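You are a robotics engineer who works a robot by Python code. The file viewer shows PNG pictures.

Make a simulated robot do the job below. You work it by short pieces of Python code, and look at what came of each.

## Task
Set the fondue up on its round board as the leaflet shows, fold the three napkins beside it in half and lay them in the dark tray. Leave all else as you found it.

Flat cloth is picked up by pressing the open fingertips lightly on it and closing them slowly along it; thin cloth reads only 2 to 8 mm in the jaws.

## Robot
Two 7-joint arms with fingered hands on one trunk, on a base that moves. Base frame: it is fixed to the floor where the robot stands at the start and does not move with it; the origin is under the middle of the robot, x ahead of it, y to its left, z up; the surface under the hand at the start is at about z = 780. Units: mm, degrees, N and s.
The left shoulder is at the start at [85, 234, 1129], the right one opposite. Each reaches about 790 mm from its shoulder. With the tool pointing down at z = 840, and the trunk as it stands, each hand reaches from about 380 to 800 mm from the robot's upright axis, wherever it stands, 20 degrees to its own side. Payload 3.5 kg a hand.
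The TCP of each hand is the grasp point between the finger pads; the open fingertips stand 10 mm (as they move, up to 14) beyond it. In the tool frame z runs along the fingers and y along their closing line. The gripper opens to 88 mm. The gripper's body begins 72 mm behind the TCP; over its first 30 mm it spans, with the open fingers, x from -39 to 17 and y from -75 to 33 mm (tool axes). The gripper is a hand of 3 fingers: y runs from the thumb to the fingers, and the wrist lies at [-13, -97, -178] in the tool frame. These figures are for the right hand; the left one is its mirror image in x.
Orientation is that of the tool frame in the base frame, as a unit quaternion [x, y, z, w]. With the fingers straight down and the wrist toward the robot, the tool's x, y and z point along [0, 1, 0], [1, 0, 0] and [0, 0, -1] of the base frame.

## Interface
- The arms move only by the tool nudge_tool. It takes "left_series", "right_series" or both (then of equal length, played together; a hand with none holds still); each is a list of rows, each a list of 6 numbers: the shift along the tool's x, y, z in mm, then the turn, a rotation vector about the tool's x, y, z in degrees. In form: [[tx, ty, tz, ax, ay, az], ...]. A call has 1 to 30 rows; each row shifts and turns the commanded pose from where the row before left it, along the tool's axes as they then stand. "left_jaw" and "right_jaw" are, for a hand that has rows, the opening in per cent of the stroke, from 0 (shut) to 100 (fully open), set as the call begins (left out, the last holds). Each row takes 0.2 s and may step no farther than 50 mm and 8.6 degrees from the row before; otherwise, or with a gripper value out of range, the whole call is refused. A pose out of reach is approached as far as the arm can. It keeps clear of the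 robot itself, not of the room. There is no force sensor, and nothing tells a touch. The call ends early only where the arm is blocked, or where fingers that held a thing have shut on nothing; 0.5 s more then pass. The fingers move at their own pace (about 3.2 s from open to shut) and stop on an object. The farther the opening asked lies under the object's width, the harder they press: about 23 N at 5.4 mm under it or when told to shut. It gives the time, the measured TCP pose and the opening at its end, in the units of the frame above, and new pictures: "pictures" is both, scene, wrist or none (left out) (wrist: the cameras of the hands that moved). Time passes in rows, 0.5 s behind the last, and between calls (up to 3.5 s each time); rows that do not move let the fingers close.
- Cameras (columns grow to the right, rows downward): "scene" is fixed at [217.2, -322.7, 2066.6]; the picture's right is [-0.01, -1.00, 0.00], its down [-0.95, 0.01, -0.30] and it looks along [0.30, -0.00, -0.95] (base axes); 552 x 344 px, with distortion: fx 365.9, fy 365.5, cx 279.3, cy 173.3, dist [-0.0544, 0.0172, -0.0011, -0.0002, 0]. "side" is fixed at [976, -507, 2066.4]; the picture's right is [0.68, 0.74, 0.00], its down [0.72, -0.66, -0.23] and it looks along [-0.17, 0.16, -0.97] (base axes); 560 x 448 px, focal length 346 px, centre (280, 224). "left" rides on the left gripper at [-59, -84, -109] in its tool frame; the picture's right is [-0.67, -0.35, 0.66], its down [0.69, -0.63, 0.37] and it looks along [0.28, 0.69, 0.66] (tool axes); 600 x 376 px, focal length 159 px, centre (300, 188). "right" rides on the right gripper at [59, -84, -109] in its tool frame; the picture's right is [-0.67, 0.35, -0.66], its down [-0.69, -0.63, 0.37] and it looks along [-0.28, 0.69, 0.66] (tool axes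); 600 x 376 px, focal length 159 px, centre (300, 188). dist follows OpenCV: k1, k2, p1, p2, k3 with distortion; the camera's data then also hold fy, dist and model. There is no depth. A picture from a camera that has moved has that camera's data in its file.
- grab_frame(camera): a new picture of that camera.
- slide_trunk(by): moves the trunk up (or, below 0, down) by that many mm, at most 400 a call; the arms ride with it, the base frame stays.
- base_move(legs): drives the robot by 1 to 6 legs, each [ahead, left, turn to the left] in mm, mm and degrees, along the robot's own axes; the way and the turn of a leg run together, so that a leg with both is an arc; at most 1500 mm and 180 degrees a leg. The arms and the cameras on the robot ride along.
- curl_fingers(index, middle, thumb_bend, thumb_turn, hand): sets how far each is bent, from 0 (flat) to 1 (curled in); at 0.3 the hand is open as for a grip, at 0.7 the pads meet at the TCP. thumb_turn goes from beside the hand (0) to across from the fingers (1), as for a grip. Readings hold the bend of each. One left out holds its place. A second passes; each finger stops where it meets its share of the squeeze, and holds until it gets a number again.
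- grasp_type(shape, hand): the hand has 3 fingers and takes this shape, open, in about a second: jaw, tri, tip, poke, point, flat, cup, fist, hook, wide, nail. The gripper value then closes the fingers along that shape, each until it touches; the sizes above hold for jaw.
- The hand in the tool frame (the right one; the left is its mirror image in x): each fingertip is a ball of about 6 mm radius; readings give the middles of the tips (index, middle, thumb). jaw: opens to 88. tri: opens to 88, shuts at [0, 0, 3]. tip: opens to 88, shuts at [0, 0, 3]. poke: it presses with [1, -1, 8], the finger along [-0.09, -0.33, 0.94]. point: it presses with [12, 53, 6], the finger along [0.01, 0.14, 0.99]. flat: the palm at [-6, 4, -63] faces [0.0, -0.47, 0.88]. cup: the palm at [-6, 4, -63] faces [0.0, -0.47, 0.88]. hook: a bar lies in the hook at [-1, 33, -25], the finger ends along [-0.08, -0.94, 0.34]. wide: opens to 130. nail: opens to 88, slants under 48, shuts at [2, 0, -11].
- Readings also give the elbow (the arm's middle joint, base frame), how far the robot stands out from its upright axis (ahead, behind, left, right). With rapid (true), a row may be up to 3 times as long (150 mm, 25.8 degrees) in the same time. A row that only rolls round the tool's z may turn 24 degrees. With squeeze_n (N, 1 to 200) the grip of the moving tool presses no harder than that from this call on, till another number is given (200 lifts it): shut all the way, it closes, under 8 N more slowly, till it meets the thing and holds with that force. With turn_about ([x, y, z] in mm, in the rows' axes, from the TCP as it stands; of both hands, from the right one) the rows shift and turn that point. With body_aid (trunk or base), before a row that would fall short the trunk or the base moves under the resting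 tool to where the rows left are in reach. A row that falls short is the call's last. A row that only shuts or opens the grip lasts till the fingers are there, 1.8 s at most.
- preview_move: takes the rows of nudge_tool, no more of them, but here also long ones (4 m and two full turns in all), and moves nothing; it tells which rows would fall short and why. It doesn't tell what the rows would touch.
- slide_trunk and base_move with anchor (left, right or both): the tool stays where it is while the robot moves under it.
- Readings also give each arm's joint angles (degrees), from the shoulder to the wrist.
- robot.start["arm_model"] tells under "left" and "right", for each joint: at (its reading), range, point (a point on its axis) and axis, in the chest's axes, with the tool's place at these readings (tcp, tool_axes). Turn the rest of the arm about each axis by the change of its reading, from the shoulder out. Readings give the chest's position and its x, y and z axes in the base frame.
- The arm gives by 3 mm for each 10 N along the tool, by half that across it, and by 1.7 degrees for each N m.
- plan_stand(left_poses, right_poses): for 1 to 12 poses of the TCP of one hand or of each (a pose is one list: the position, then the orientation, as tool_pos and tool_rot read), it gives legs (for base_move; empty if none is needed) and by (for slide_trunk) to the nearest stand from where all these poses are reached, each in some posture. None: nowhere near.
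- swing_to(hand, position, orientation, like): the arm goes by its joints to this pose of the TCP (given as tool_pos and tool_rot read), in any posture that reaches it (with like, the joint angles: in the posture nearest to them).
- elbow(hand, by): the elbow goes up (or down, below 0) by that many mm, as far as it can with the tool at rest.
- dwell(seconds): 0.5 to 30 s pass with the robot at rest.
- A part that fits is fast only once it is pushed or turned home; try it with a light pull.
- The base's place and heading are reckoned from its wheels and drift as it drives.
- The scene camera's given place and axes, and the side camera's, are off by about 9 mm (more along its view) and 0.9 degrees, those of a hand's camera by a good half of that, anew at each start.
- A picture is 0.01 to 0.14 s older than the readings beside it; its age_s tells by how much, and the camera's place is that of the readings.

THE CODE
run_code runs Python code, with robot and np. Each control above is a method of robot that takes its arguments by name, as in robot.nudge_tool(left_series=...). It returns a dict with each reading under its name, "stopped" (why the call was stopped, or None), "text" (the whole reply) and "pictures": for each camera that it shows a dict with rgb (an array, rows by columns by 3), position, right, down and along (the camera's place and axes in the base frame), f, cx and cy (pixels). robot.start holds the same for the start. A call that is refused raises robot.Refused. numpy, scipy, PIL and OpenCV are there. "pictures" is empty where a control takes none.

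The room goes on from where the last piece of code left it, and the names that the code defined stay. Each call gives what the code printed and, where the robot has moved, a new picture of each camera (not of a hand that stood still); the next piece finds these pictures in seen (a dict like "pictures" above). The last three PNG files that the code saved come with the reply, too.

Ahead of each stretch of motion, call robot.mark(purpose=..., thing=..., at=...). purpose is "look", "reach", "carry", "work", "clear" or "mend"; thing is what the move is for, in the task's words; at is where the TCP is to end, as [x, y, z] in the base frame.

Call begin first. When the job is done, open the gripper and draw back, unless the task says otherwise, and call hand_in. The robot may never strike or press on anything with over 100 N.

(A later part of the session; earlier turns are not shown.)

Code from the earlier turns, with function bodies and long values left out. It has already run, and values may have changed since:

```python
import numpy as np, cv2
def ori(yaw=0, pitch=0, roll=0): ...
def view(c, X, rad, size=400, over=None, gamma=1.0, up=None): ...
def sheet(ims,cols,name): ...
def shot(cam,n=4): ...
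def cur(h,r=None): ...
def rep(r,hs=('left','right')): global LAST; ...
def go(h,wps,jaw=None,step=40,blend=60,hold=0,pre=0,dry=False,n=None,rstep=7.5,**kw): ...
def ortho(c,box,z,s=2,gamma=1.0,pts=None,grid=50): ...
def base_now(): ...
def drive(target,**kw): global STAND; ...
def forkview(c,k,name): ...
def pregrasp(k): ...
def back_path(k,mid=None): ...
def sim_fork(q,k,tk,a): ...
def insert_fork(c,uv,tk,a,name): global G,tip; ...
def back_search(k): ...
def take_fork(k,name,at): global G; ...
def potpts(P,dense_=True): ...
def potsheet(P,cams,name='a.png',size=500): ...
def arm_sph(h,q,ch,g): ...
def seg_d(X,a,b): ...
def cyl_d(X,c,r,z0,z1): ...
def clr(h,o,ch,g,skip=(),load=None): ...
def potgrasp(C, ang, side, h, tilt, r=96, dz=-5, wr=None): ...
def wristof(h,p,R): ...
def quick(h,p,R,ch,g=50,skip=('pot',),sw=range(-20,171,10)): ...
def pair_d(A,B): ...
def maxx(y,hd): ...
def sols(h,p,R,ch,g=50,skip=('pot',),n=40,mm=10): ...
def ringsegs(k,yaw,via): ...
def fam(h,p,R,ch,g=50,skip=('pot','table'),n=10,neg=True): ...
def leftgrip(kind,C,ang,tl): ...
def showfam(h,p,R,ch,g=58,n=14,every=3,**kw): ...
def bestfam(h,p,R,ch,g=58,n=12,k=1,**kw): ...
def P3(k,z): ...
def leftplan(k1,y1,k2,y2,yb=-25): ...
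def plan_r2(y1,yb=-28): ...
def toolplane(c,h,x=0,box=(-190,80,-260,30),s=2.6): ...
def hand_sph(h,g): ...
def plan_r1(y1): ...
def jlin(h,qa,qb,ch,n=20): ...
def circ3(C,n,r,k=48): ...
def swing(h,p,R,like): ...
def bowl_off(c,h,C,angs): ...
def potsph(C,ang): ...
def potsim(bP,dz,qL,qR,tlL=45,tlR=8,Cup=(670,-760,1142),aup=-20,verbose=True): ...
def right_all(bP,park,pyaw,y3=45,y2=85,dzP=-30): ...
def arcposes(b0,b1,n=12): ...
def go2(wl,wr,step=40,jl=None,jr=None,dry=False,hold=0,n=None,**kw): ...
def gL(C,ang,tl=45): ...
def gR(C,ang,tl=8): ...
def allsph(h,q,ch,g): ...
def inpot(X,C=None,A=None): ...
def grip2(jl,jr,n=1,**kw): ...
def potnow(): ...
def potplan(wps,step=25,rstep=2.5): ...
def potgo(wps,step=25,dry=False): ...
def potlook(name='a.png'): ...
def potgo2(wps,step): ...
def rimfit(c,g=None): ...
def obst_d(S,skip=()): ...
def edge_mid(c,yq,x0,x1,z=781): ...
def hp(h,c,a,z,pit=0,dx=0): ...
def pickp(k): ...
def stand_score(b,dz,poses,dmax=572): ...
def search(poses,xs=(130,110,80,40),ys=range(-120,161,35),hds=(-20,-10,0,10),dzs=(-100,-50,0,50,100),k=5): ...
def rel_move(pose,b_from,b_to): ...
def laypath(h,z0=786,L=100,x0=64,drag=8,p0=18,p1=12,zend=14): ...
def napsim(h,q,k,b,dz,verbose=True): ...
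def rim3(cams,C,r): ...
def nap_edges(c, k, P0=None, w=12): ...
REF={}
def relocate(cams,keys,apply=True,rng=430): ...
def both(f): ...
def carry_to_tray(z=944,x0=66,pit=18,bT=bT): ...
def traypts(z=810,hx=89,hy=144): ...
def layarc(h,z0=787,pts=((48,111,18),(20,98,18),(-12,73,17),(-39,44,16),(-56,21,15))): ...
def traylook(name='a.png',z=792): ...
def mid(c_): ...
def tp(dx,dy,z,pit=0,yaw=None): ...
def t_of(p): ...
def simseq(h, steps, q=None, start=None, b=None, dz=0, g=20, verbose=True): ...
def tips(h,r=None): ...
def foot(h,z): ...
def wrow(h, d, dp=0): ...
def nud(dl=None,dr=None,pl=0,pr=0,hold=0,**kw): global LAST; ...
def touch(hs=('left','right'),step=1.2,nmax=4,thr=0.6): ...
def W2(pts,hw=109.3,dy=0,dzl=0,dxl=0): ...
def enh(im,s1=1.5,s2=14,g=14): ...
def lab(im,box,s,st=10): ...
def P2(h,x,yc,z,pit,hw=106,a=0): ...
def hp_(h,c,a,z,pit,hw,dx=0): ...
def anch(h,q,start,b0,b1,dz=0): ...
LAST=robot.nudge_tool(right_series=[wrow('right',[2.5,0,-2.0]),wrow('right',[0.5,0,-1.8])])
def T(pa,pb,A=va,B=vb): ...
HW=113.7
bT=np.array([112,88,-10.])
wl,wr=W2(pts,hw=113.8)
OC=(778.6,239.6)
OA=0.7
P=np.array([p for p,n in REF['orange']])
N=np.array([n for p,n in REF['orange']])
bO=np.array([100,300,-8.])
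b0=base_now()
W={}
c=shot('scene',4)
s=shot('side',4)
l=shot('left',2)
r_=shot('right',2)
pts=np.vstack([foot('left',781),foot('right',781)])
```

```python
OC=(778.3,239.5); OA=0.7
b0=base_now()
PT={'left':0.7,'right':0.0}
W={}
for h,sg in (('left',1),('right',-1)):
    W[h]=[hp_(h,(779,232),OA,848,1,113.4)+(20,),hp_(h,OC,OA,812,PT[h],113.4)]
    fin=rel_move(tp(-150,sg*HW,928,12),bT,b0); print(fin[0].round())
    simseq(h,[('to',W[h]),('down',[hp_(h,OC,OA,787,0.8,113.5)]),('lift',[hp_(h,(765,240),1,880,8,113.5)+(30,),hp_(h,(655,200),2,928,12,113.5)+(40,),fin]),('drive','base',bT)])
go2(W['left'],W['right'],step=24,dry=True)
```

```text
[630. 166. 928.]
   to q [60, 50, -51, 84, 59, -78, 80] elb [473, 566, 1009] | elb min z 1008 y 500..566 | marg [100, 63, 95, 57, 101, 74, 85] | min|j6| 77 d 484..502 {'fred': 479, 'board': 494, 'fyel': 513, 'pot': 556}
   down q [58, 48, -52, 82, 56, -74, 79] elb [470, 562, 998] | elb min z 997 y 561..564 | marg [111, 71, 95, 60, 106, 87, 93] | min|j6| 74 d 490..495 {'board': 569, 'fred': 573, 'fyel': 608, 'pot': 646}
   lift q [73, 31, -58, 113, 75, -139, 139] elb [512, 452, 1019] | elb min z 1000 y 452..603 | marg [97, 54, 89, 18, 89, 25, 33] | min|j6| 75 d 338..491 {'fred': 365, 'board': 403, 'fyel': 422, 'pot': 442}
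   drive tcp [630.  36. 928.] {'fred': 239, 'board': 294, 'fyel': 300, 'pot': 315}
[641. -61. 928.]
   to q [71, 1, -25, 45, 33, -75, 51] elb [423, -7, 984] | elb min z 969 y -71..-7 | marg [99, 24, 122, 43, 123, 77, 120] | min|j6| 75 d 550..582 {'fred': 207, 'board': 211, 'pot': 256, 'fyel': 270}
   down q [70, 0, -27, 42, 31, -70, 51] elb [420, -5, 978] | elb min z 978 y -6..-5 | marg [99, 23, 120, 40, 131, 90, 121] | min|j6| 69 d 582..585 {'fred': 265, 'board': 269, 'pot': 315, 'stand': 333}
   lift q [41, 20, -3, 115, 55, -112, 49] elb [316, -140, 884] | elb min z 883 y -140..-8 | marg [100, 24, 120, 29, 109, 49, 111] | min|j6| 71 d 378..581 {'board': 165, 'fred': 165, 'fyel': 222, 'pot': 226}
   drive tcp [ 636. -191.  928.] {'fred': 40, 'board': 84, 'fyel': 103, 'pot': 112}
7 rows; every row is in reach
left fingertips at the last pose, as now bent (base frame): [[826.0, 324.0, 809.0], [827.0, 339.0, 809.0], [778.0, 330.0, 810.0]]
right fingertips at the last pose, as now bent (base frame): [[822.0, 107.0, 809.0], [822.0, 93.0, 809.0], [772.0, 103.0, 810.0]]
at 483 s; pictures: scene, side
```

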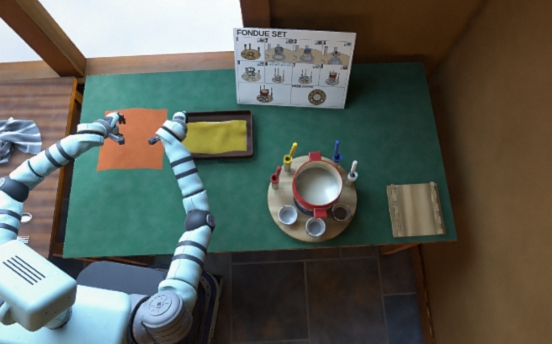

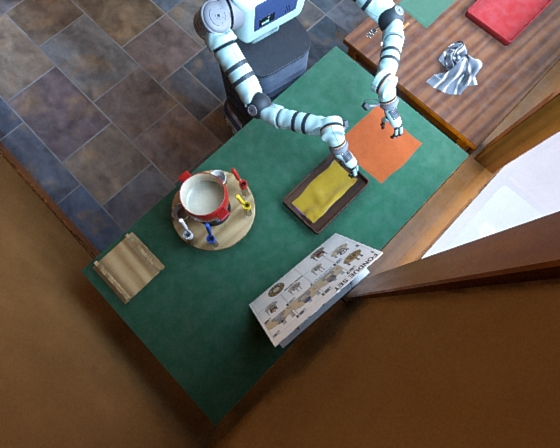

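```python
ZC={'left':787.6,'right':786.6}
for h in W: W[h]=[hp_(h,(779,232),OA,850,1,113.4)+(20,),hp_(h,OC,OA,815,PT[h],113.4)+(8,),hp_(h,OC,OA,797,PT[h],113.4)]
r=go2(W['left'],W['right'],step=22)
t0={h:(tips(h)[:,2]-cur(h)[0][2]).round(1) for h in W}; print(t0)
r=go2([hp_('left',OC,OA,ZC['left'],PT['left'],113.4)],[hp_('right',OC,OA,ZC['right'],PT['right'],113.4)],step=5)
print(tips('left').round(1),tips('right').round(1)); print({h:(tips(h)[:,2]-cur(h)[0][2]).round(1) for h in W})
l=shot('left',2); r_=shot('right',2)
pts=np.vstack([foot('left',781),foot('right',781)])
sheet([ortho(k,(635,930,60,390),781,2.4,0.9,pts=pts,grid=25) for k in (l,r_)],2,'a.png')
```

```text
t 485.2 stopped: None
left [777.  353.7 796.7] ypr [ 0.5  0.8 -0.2] gap 36.8 q [58.2, 48.8, -50.2, 83.2, 56.8, -75.6, 78.7] elbow [499.0, 551.0, 1001.0]
right [780.1 126.6 797. ] ypr [ 0.8  0.2 -0.2] gap 36.5 q [71.7, 1.6, -29.5, 42.9, 34.2, -71.6, 51.9] elbow [432.0, -20.0, 985.0]
{'left': array([-2.7, -1.7, -2.2]), 'right': array([-3.3, -3. , -1.7])}
t 486.5 stopped: None
left [776.9 352.6 790.6] ypr [0.8 0.6 0. ] gap 36.8 q [58.0, 47.9, -50.5, 81.8, 56.0, -75.1, 78.6] elbow [499.0, 547.0, 997.0]
right [778.9 125.5 789.5] ypr [ 0.8 -0.1  0.2] gap 37.1 q [71.7, 1.4, -29.6, 40.8, 34.2, -69.4, 50.8] elbow [432.0, -19.0, 985.0]
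[[801.5 347.8 787.8]
 [800.8 363.4 788.9]
 [751.6 352.3 788.5]] [[804.6 130.7 786.1]
 [804.  117.3 786.3]
 [754.  125.  787.9]]
{'left': array([-2.8, -1.7, -2.1]), 'right': array([-3.4, -3.2, -1.6])}
at 486 s; pictures: scene, right, left, side, a.png
```

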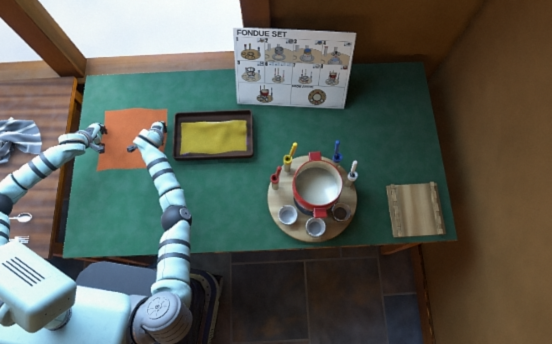

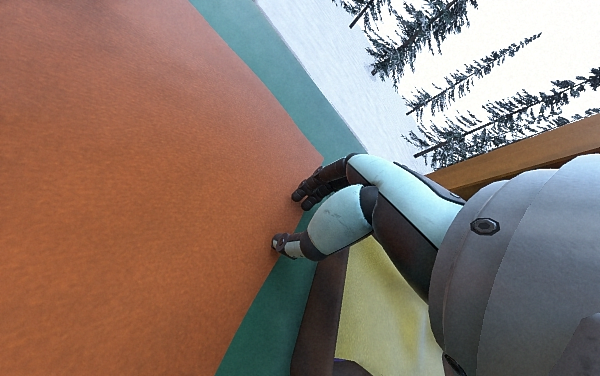

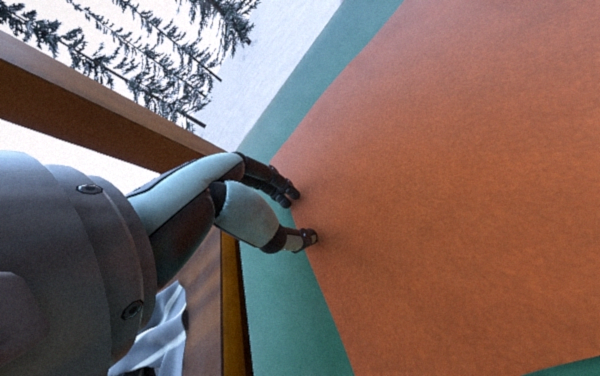

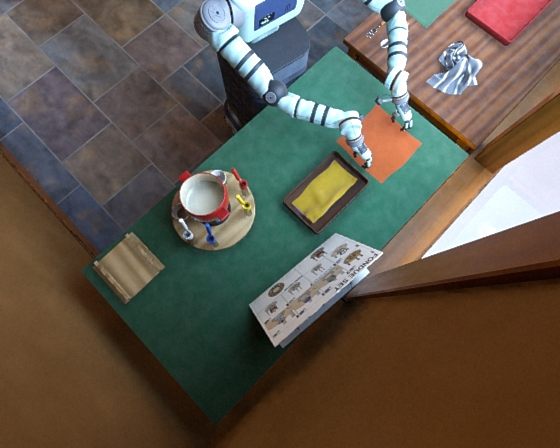

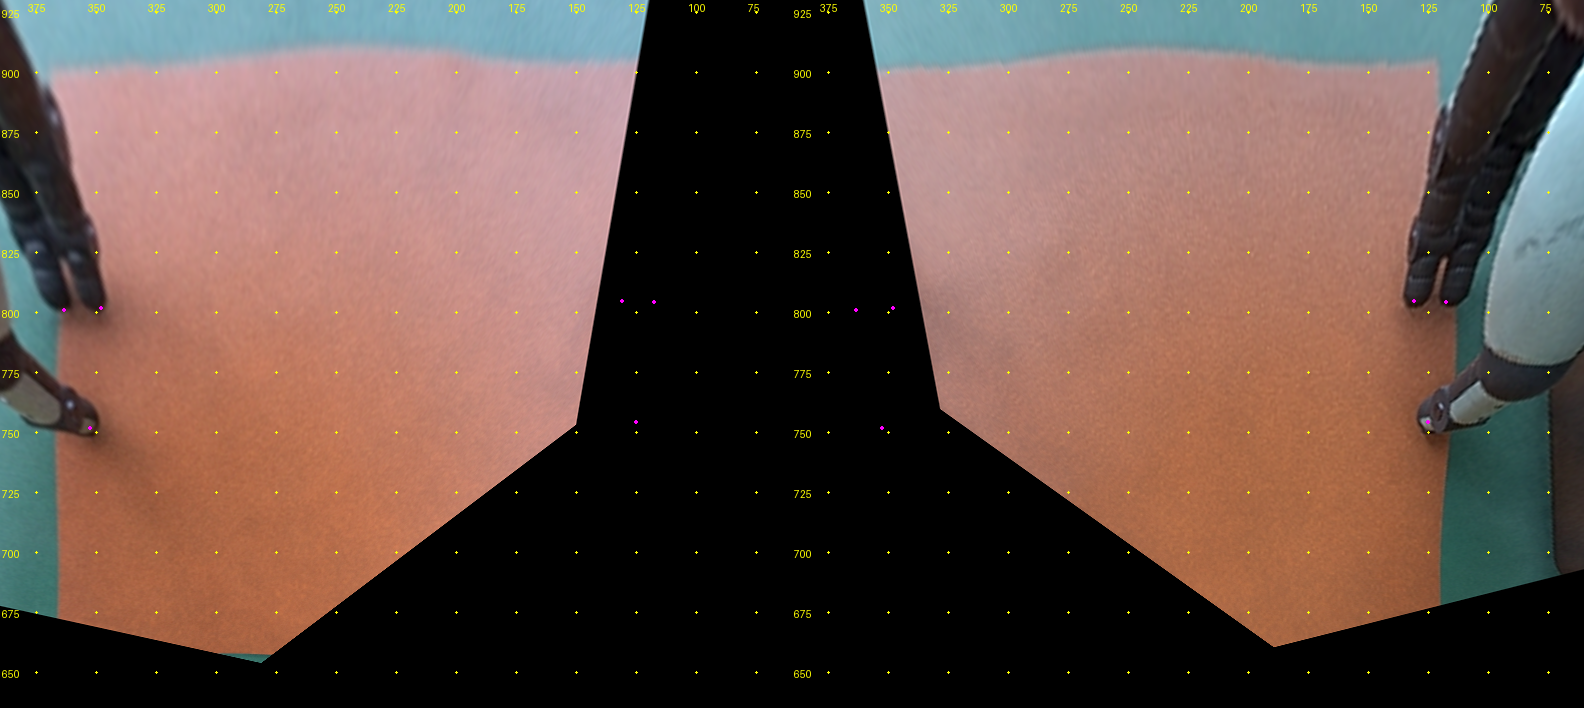

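```python
row=wrow('right',[0,0,-0.2],0.3); print(row)
row=list(map(float,np.ravel(row)))
r=robot.nudge_tool(left_series=[[0]*6]*7,right_series=[row]+[[0]*6]*6,left_jaw=0,right_jaw=0,squeeze_n=7); rep(r); print(r['left_fingertips'],r['right_fingertips'])
l=shot('left',2); r_=shot('right',2); c=shot('scene',4); s=shot('side',4)
sheet([ortho(k,(635,930,60,390),781,2.4,0.9,grid=25) for k in (l,r_,c,s)],2,'a.png')
sheet([view(l,cur('left')[0]+[0,-25,0],70,700,gamma=0.7)[0],view(r_,cur('right')[0]+[0,25,0],70,700,gamma=0.8)[0]],2,'b.png')
```

```text
[np.float64(-0.0008457683078932709), np.float64(0.0002912579603341065), np.float64(0.19999799960192077), np.float64(-0.29999731751721176), np.float64(7.454433549990877e-17), np.float64(-0.001268653807116909)]
t 488.4 stopped: None
left [777.4 352.2 791. ] ypr [0.8 0.8 0. ] gap 7.8 q [58.1, 47.8, -50.5, 81.8, 55.9, -75.1, 78.6] elbow [500.0, 546.0, 997.0]
right [779.3 125.9 790.4] ypr [0.8 0.1 0.2] gap 0.9 q [71.6, 1.4, -29.6, 41.2, 34.2, -69.5, 50.9] elbow [432.0, -19.0, 985.0]
[[-5.2, 3.0, 3.5], [9.0, -0.2, 3.8], [-0.1, -24.2, 3.1]] [[4.9, 12.0, 1.9], [-9.5, 2.9, 4.7], [-0.5, -9.0, 3.5]]
at 489 s; pictures: scene, right, left, side, a.png, b.png
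```

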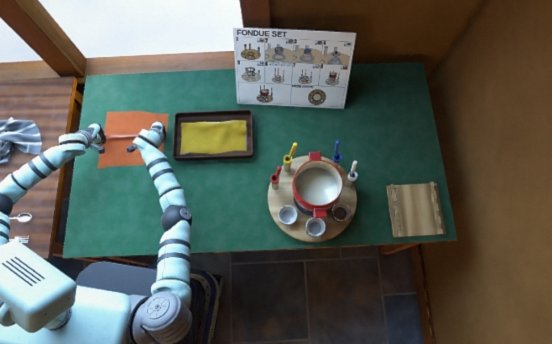

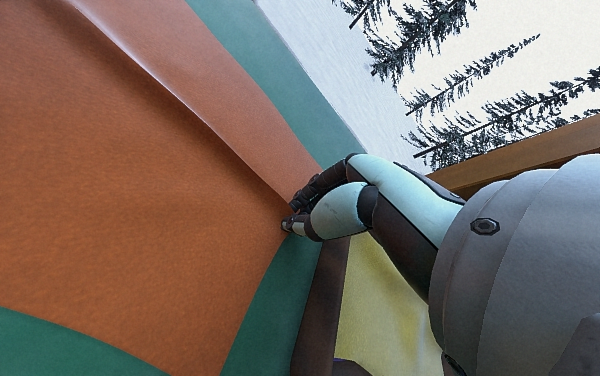

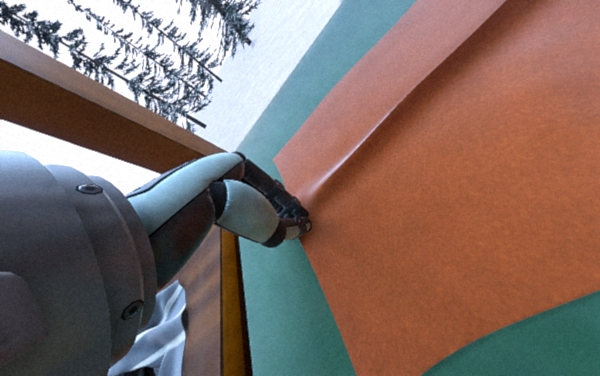

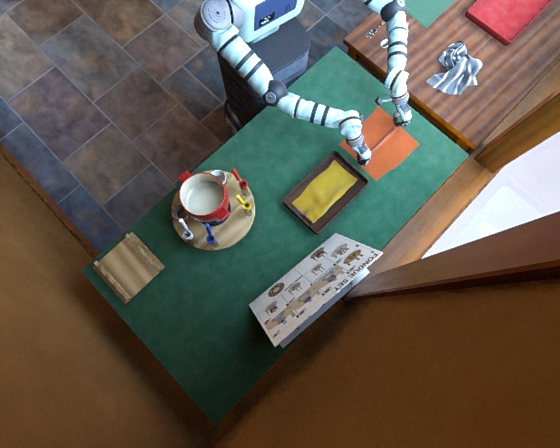

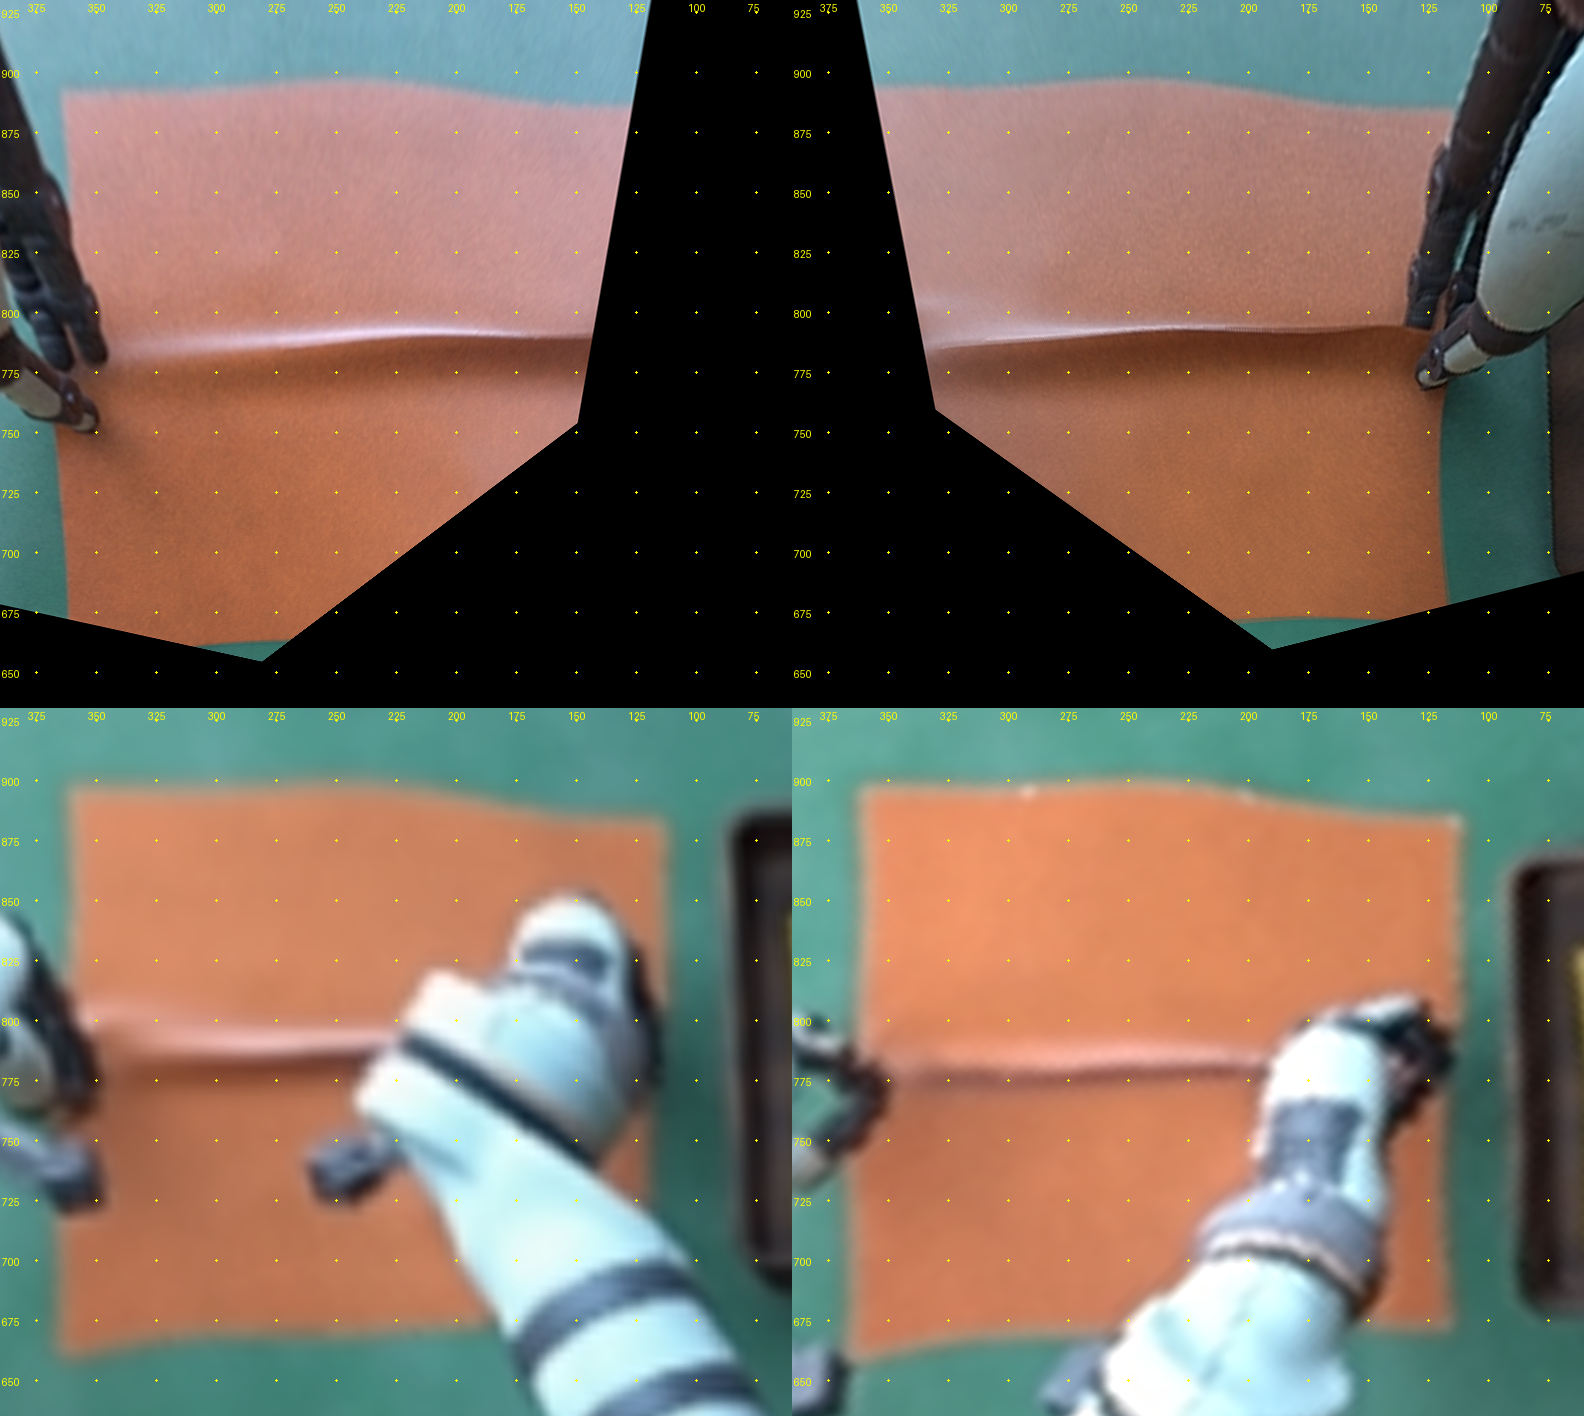

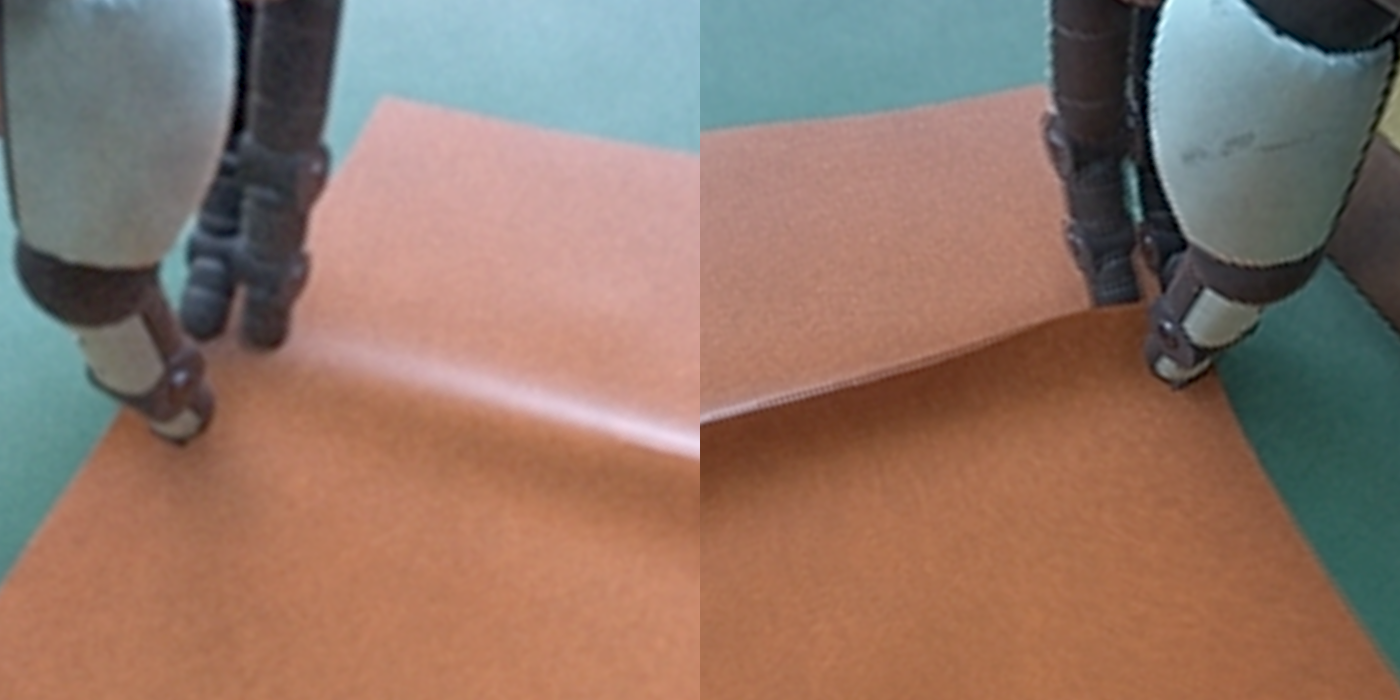

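```python
l=shot('left',2); r_=shot('right',2); c=shot('scene',4); s=shot('side',4)
sheet([ortho(k,(635,930,60,390),781,2.4,0.9,grid=25) for k in (l,r_,c,s)],2,'a.png')
sheet([view(l,cur('left')[0]+[0,-25,0],70,700,gamma=0.7)[0],view(r_,cur('right')[0]+[0,25,0],70,700,gamma=0.8)[0]],2,'b.png')
g=robot.grab_frame(camera='left'); print({k:v for k,v in g.items() if k!='pictures'})
```

```text
{'stopped': None, 'text': 'taken', 'taken': ''}
at 489 s; pictures: a.png, b.png
```

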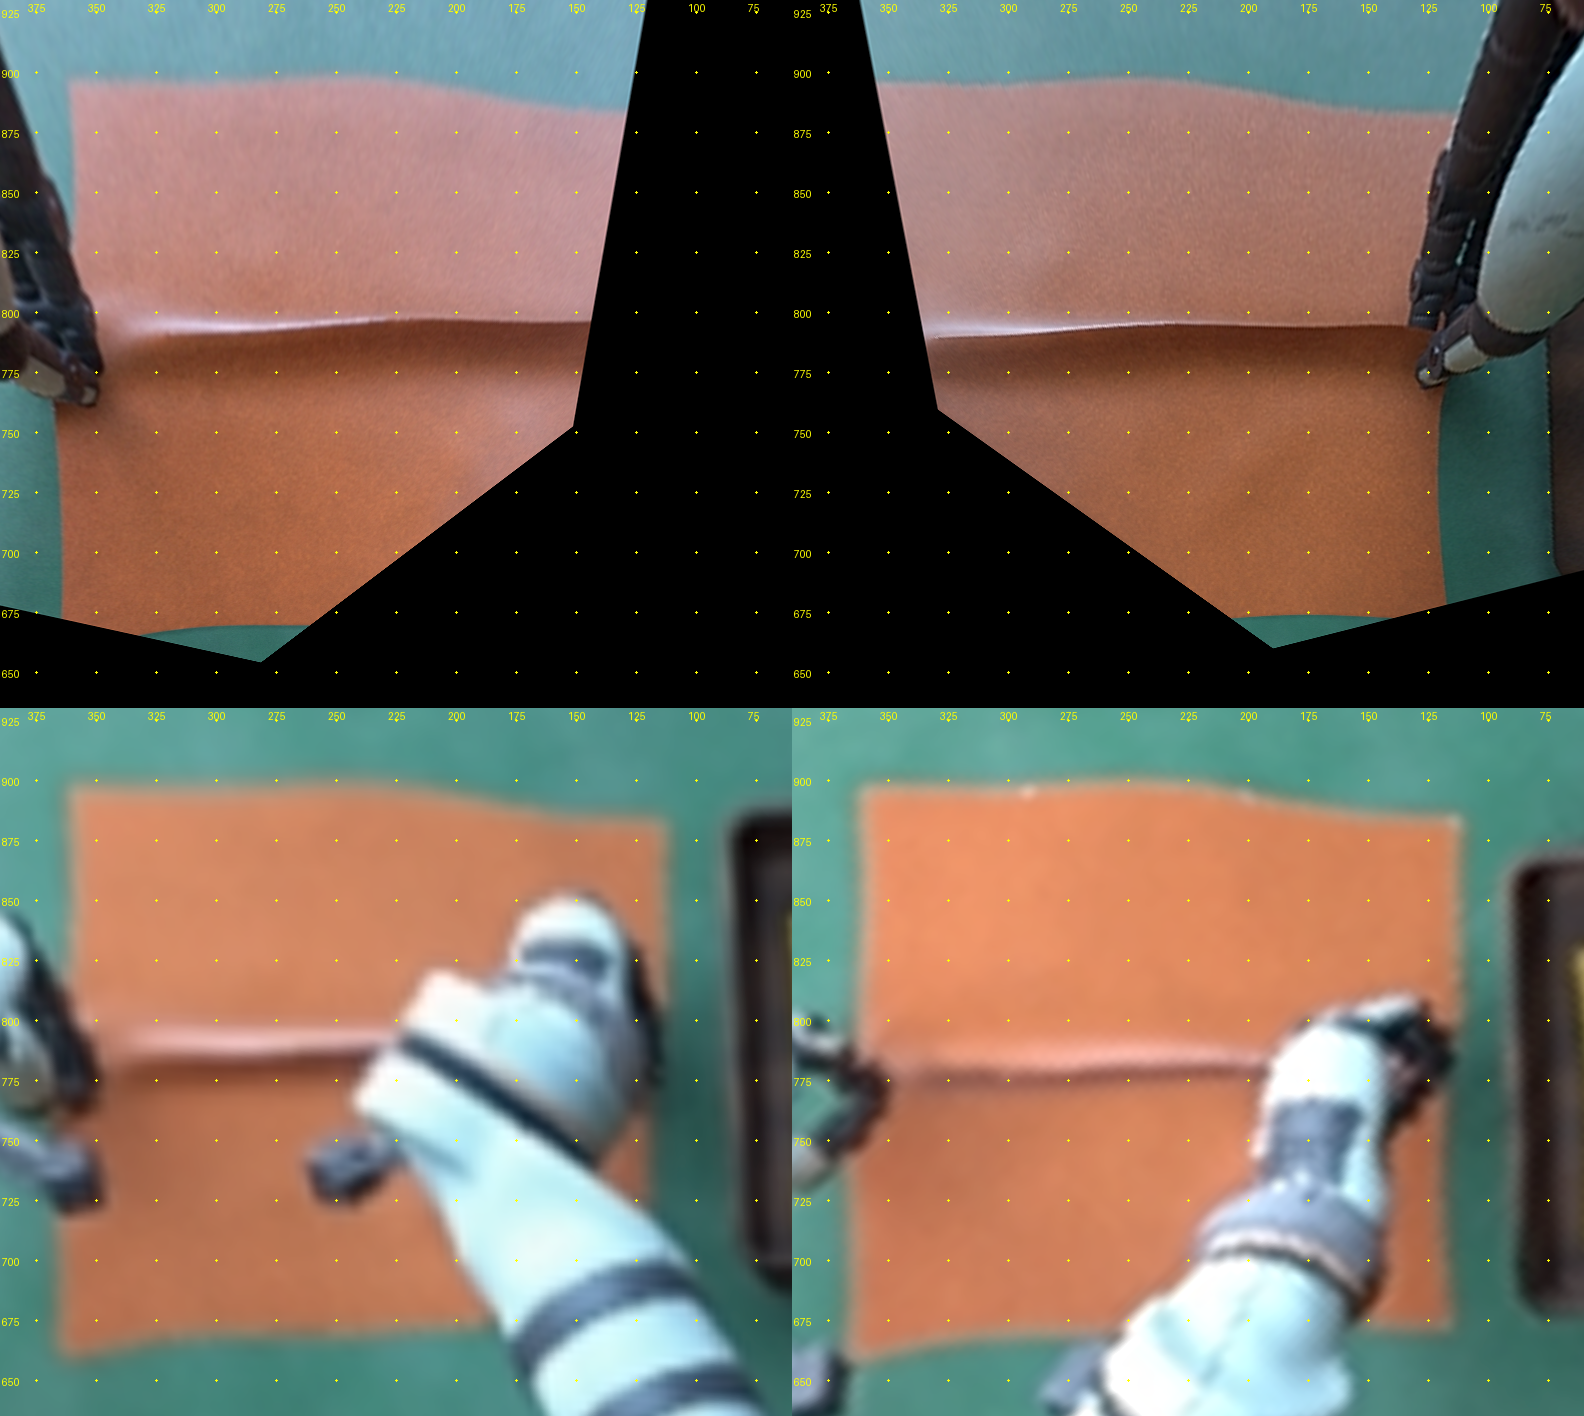

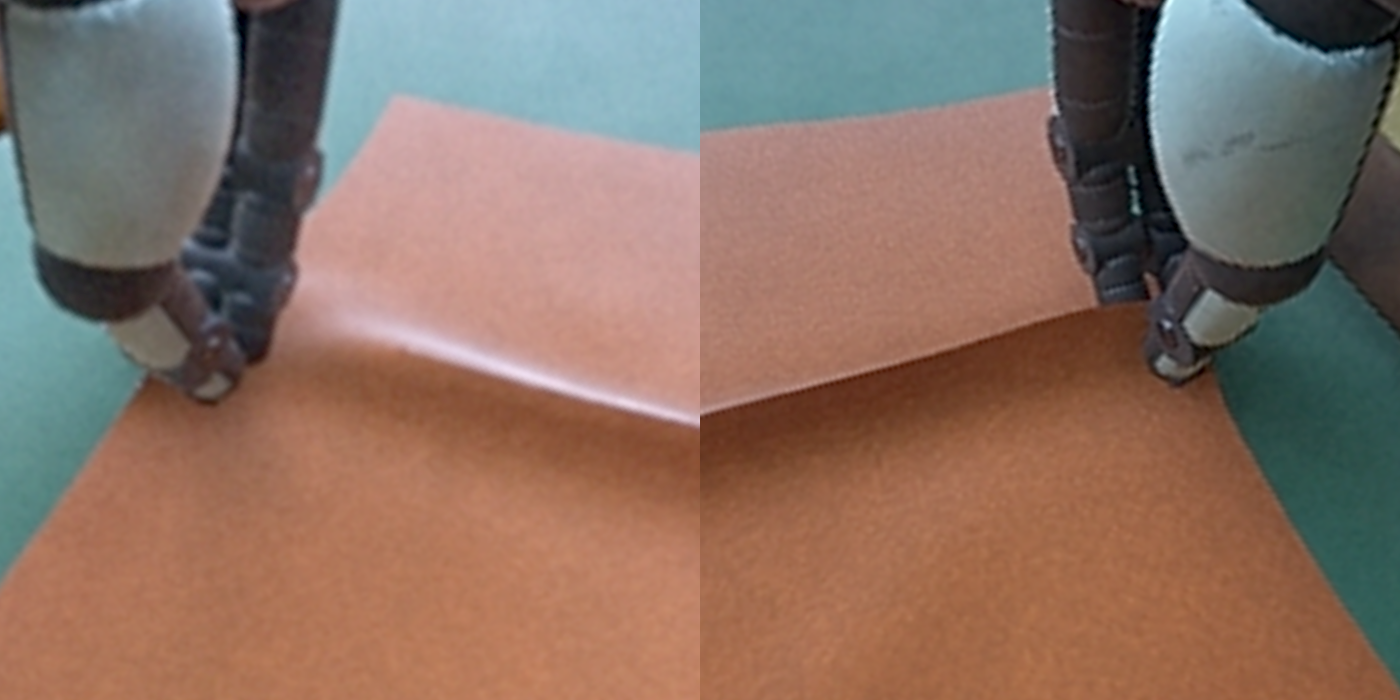

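```python
robot.mark(purpose='mend',thing='orange napkin',at=[779,351,787])
r=go('left',[(np.array([778,352,808.]),ori(0.7,0.3))],step=11)
r=go('left',[(np.array([780.5,351.5,804.]),ori(0.7,0.0))],step=3,jaw=41,hold=3)
l=shot('left',2); s=shot('side',4)
print(tips('left').round(1),LAST['left_fingertips'],LAST['right_fingertips'])
pts=foot('left',781)
sheet([ortho(k,(635,930,150,400),781,3,0.9,pts=pts,grid=25) for k in (l,s)],2,'a.png')
sheet([view(l,cur('left')[0]+[0,-25,-15],70,700,gamma=0.7)[0]],1,'b.png')
```

```text
t 490.8 stopped: None
left [777.3 352.7 805.5] ypr [0.8 0.2 0.1] gap 2.3 q [59.1, 48.7, -49.7, 83.0, 58.6, -77.7, 78.7] elbow [502.0, 548.0, 1004.0]
t 492.1 stopped: None
left [780.9 350.6 803.5] ypr [0.8 0.2 0.1] gap 39.4 q [59.5, 47.9, -49.9, 81.6, 58.3, -77.1, 78.1] elbow [503.0, 544.0, 1003.0]
[[808.5 346.1 800.8]
 [808.  360.4 800.6]
 [753.1 350.3 800.7]] [[-4.9, 27.6, 2.8], [9.4, 27.3, 3.0], [0.1, -27.8, 2.7]] [[5.3, 7.7, 1.1], [-9.4, 3.3, 3.7], [-0.1, -5.9, 3.3]]
at 492 s; pictures: scene, left, side, a.png, b.png
```

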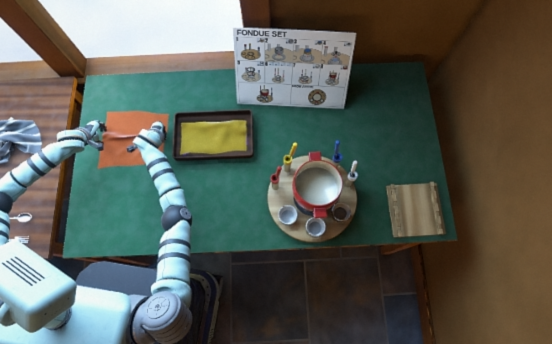

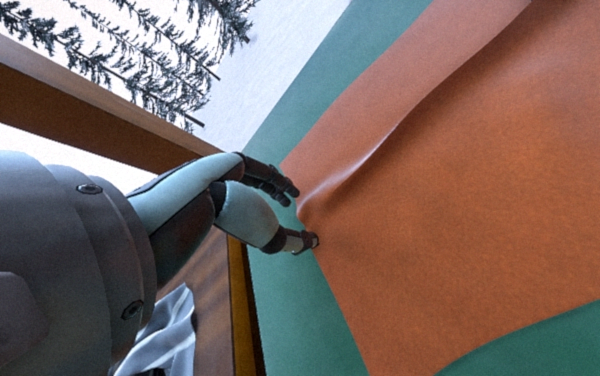

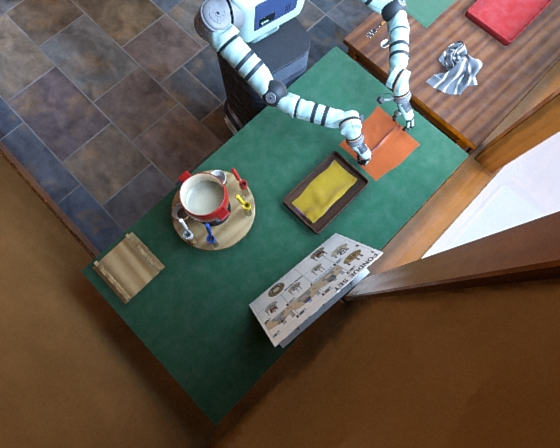

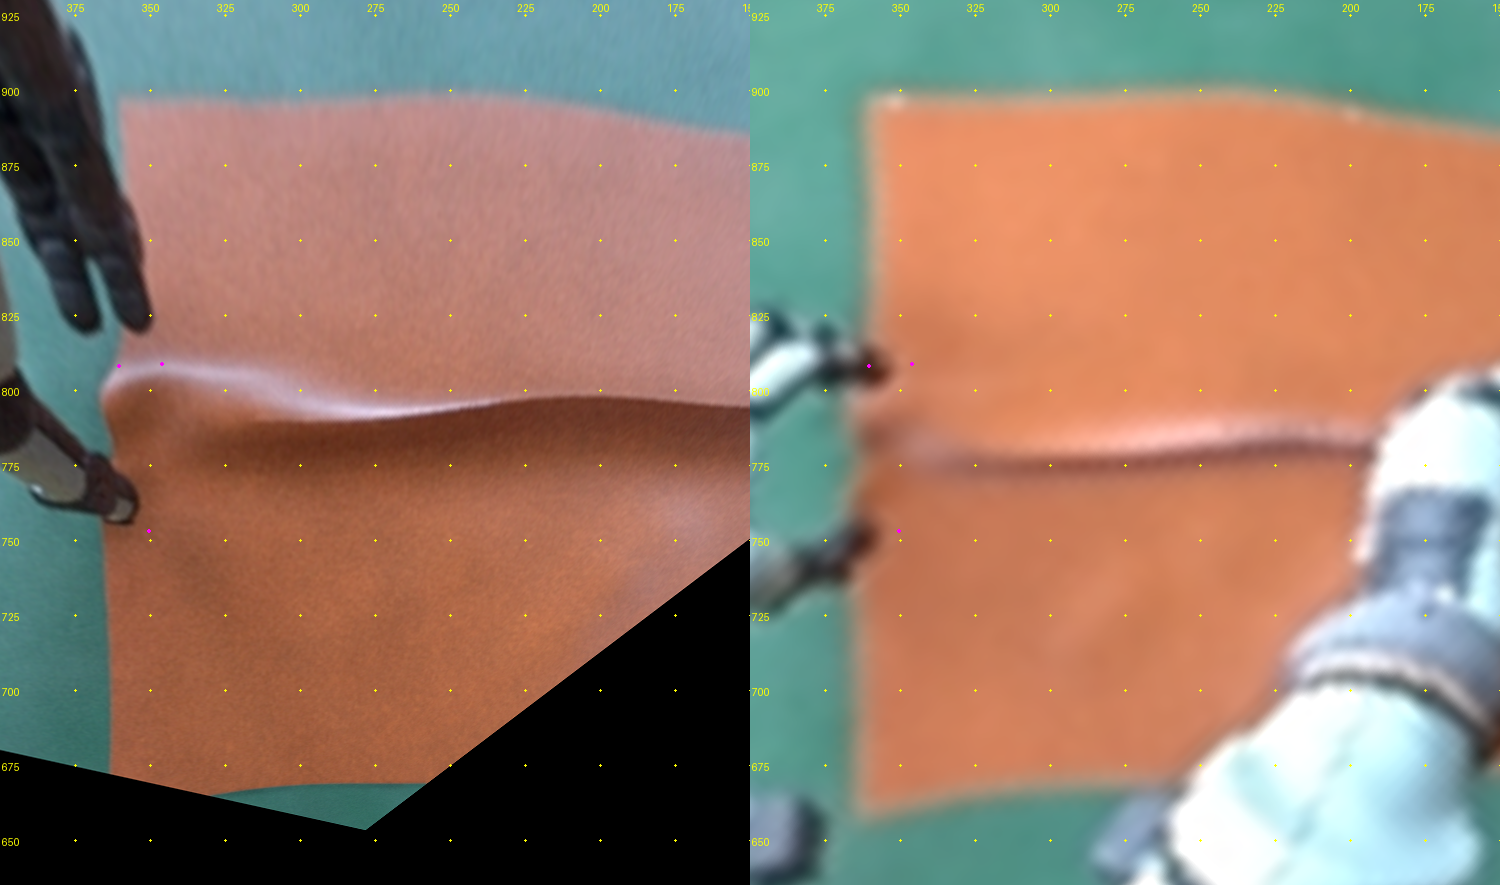

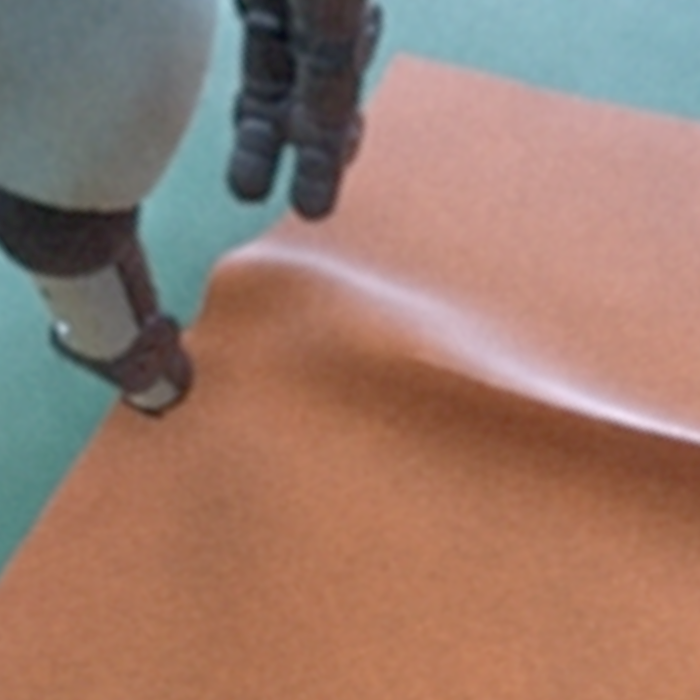

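```python
r=go('left',[(np.array([780,348.5,795.]),ori(0.7,0.0),2),(np.array([780,348.5,787.3]),ori(0.7,0.0))],step=5)
print(tips('left').round(1))
r=robot.nudge_tool(left_series=[[0]*6]*7,left_jaw=0,squeeze_n=7); rep(r); print(r['left_fingertips'],r['right_fingertips'])
l=shot('left',2); r_=shot('right',2); c=shot('scene',4); s=shot('side',4)
sheet([ortho(k,(635,930,60,390),781,2.4,0.9,grid=25) for k in (l,r_,c,s)],2,'a.png')
sheet([view(l,cur('left')[0]+[0,-25,0],70,700,gamma=0.7)[0],view(r_,cur('right')[0]+[0,25,0],70,700,gamma=0.8)[0]],2,'b.png')
```

```text
t 493.6 stopped: None
left [780.1 349.1 790.4] ypr [ 0.4 -0.2 -0. ] gap 40.3 q [58.8, 46.8, -50.3, 79.8, 57.1, -75.0, 76.8] elbow [502.0, 541.0, 997.0]
[[806.2 344.6 787.5]
 [806.1 358.1 787. ]
 [751.6 348.7 788. ]]
t 497.5 stopped: None
left [780.4 349.  789.9] ypr [ 0.4 -0.2 -0. ] gap 9.6 q [58.9, 46.7, -50.3, 79.7, 57.2, -75.0, 76.7] elbow [502.0, 540.0, 997.0]
right [778.6 125.8 790.2] ypr [ 0.8 -0.   0.3] gap 0.0 q [71.5, 1.4, -29.6, 41.3, 34.2, -69.7, 51.0] elbow [432.0, -19.0, 984.0]
[[-4.7, 12.3, 2.1], [8.6, 0.0, 3.0], [-0.6, -10.5, 1.2]] [[5.3, 7.7, 1.1], [-9.4, 3.3, 3.7], [-0.1, -5.9, 3.3]]
at 497 s; pictures: scene, left, side, a.png, b.png
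```

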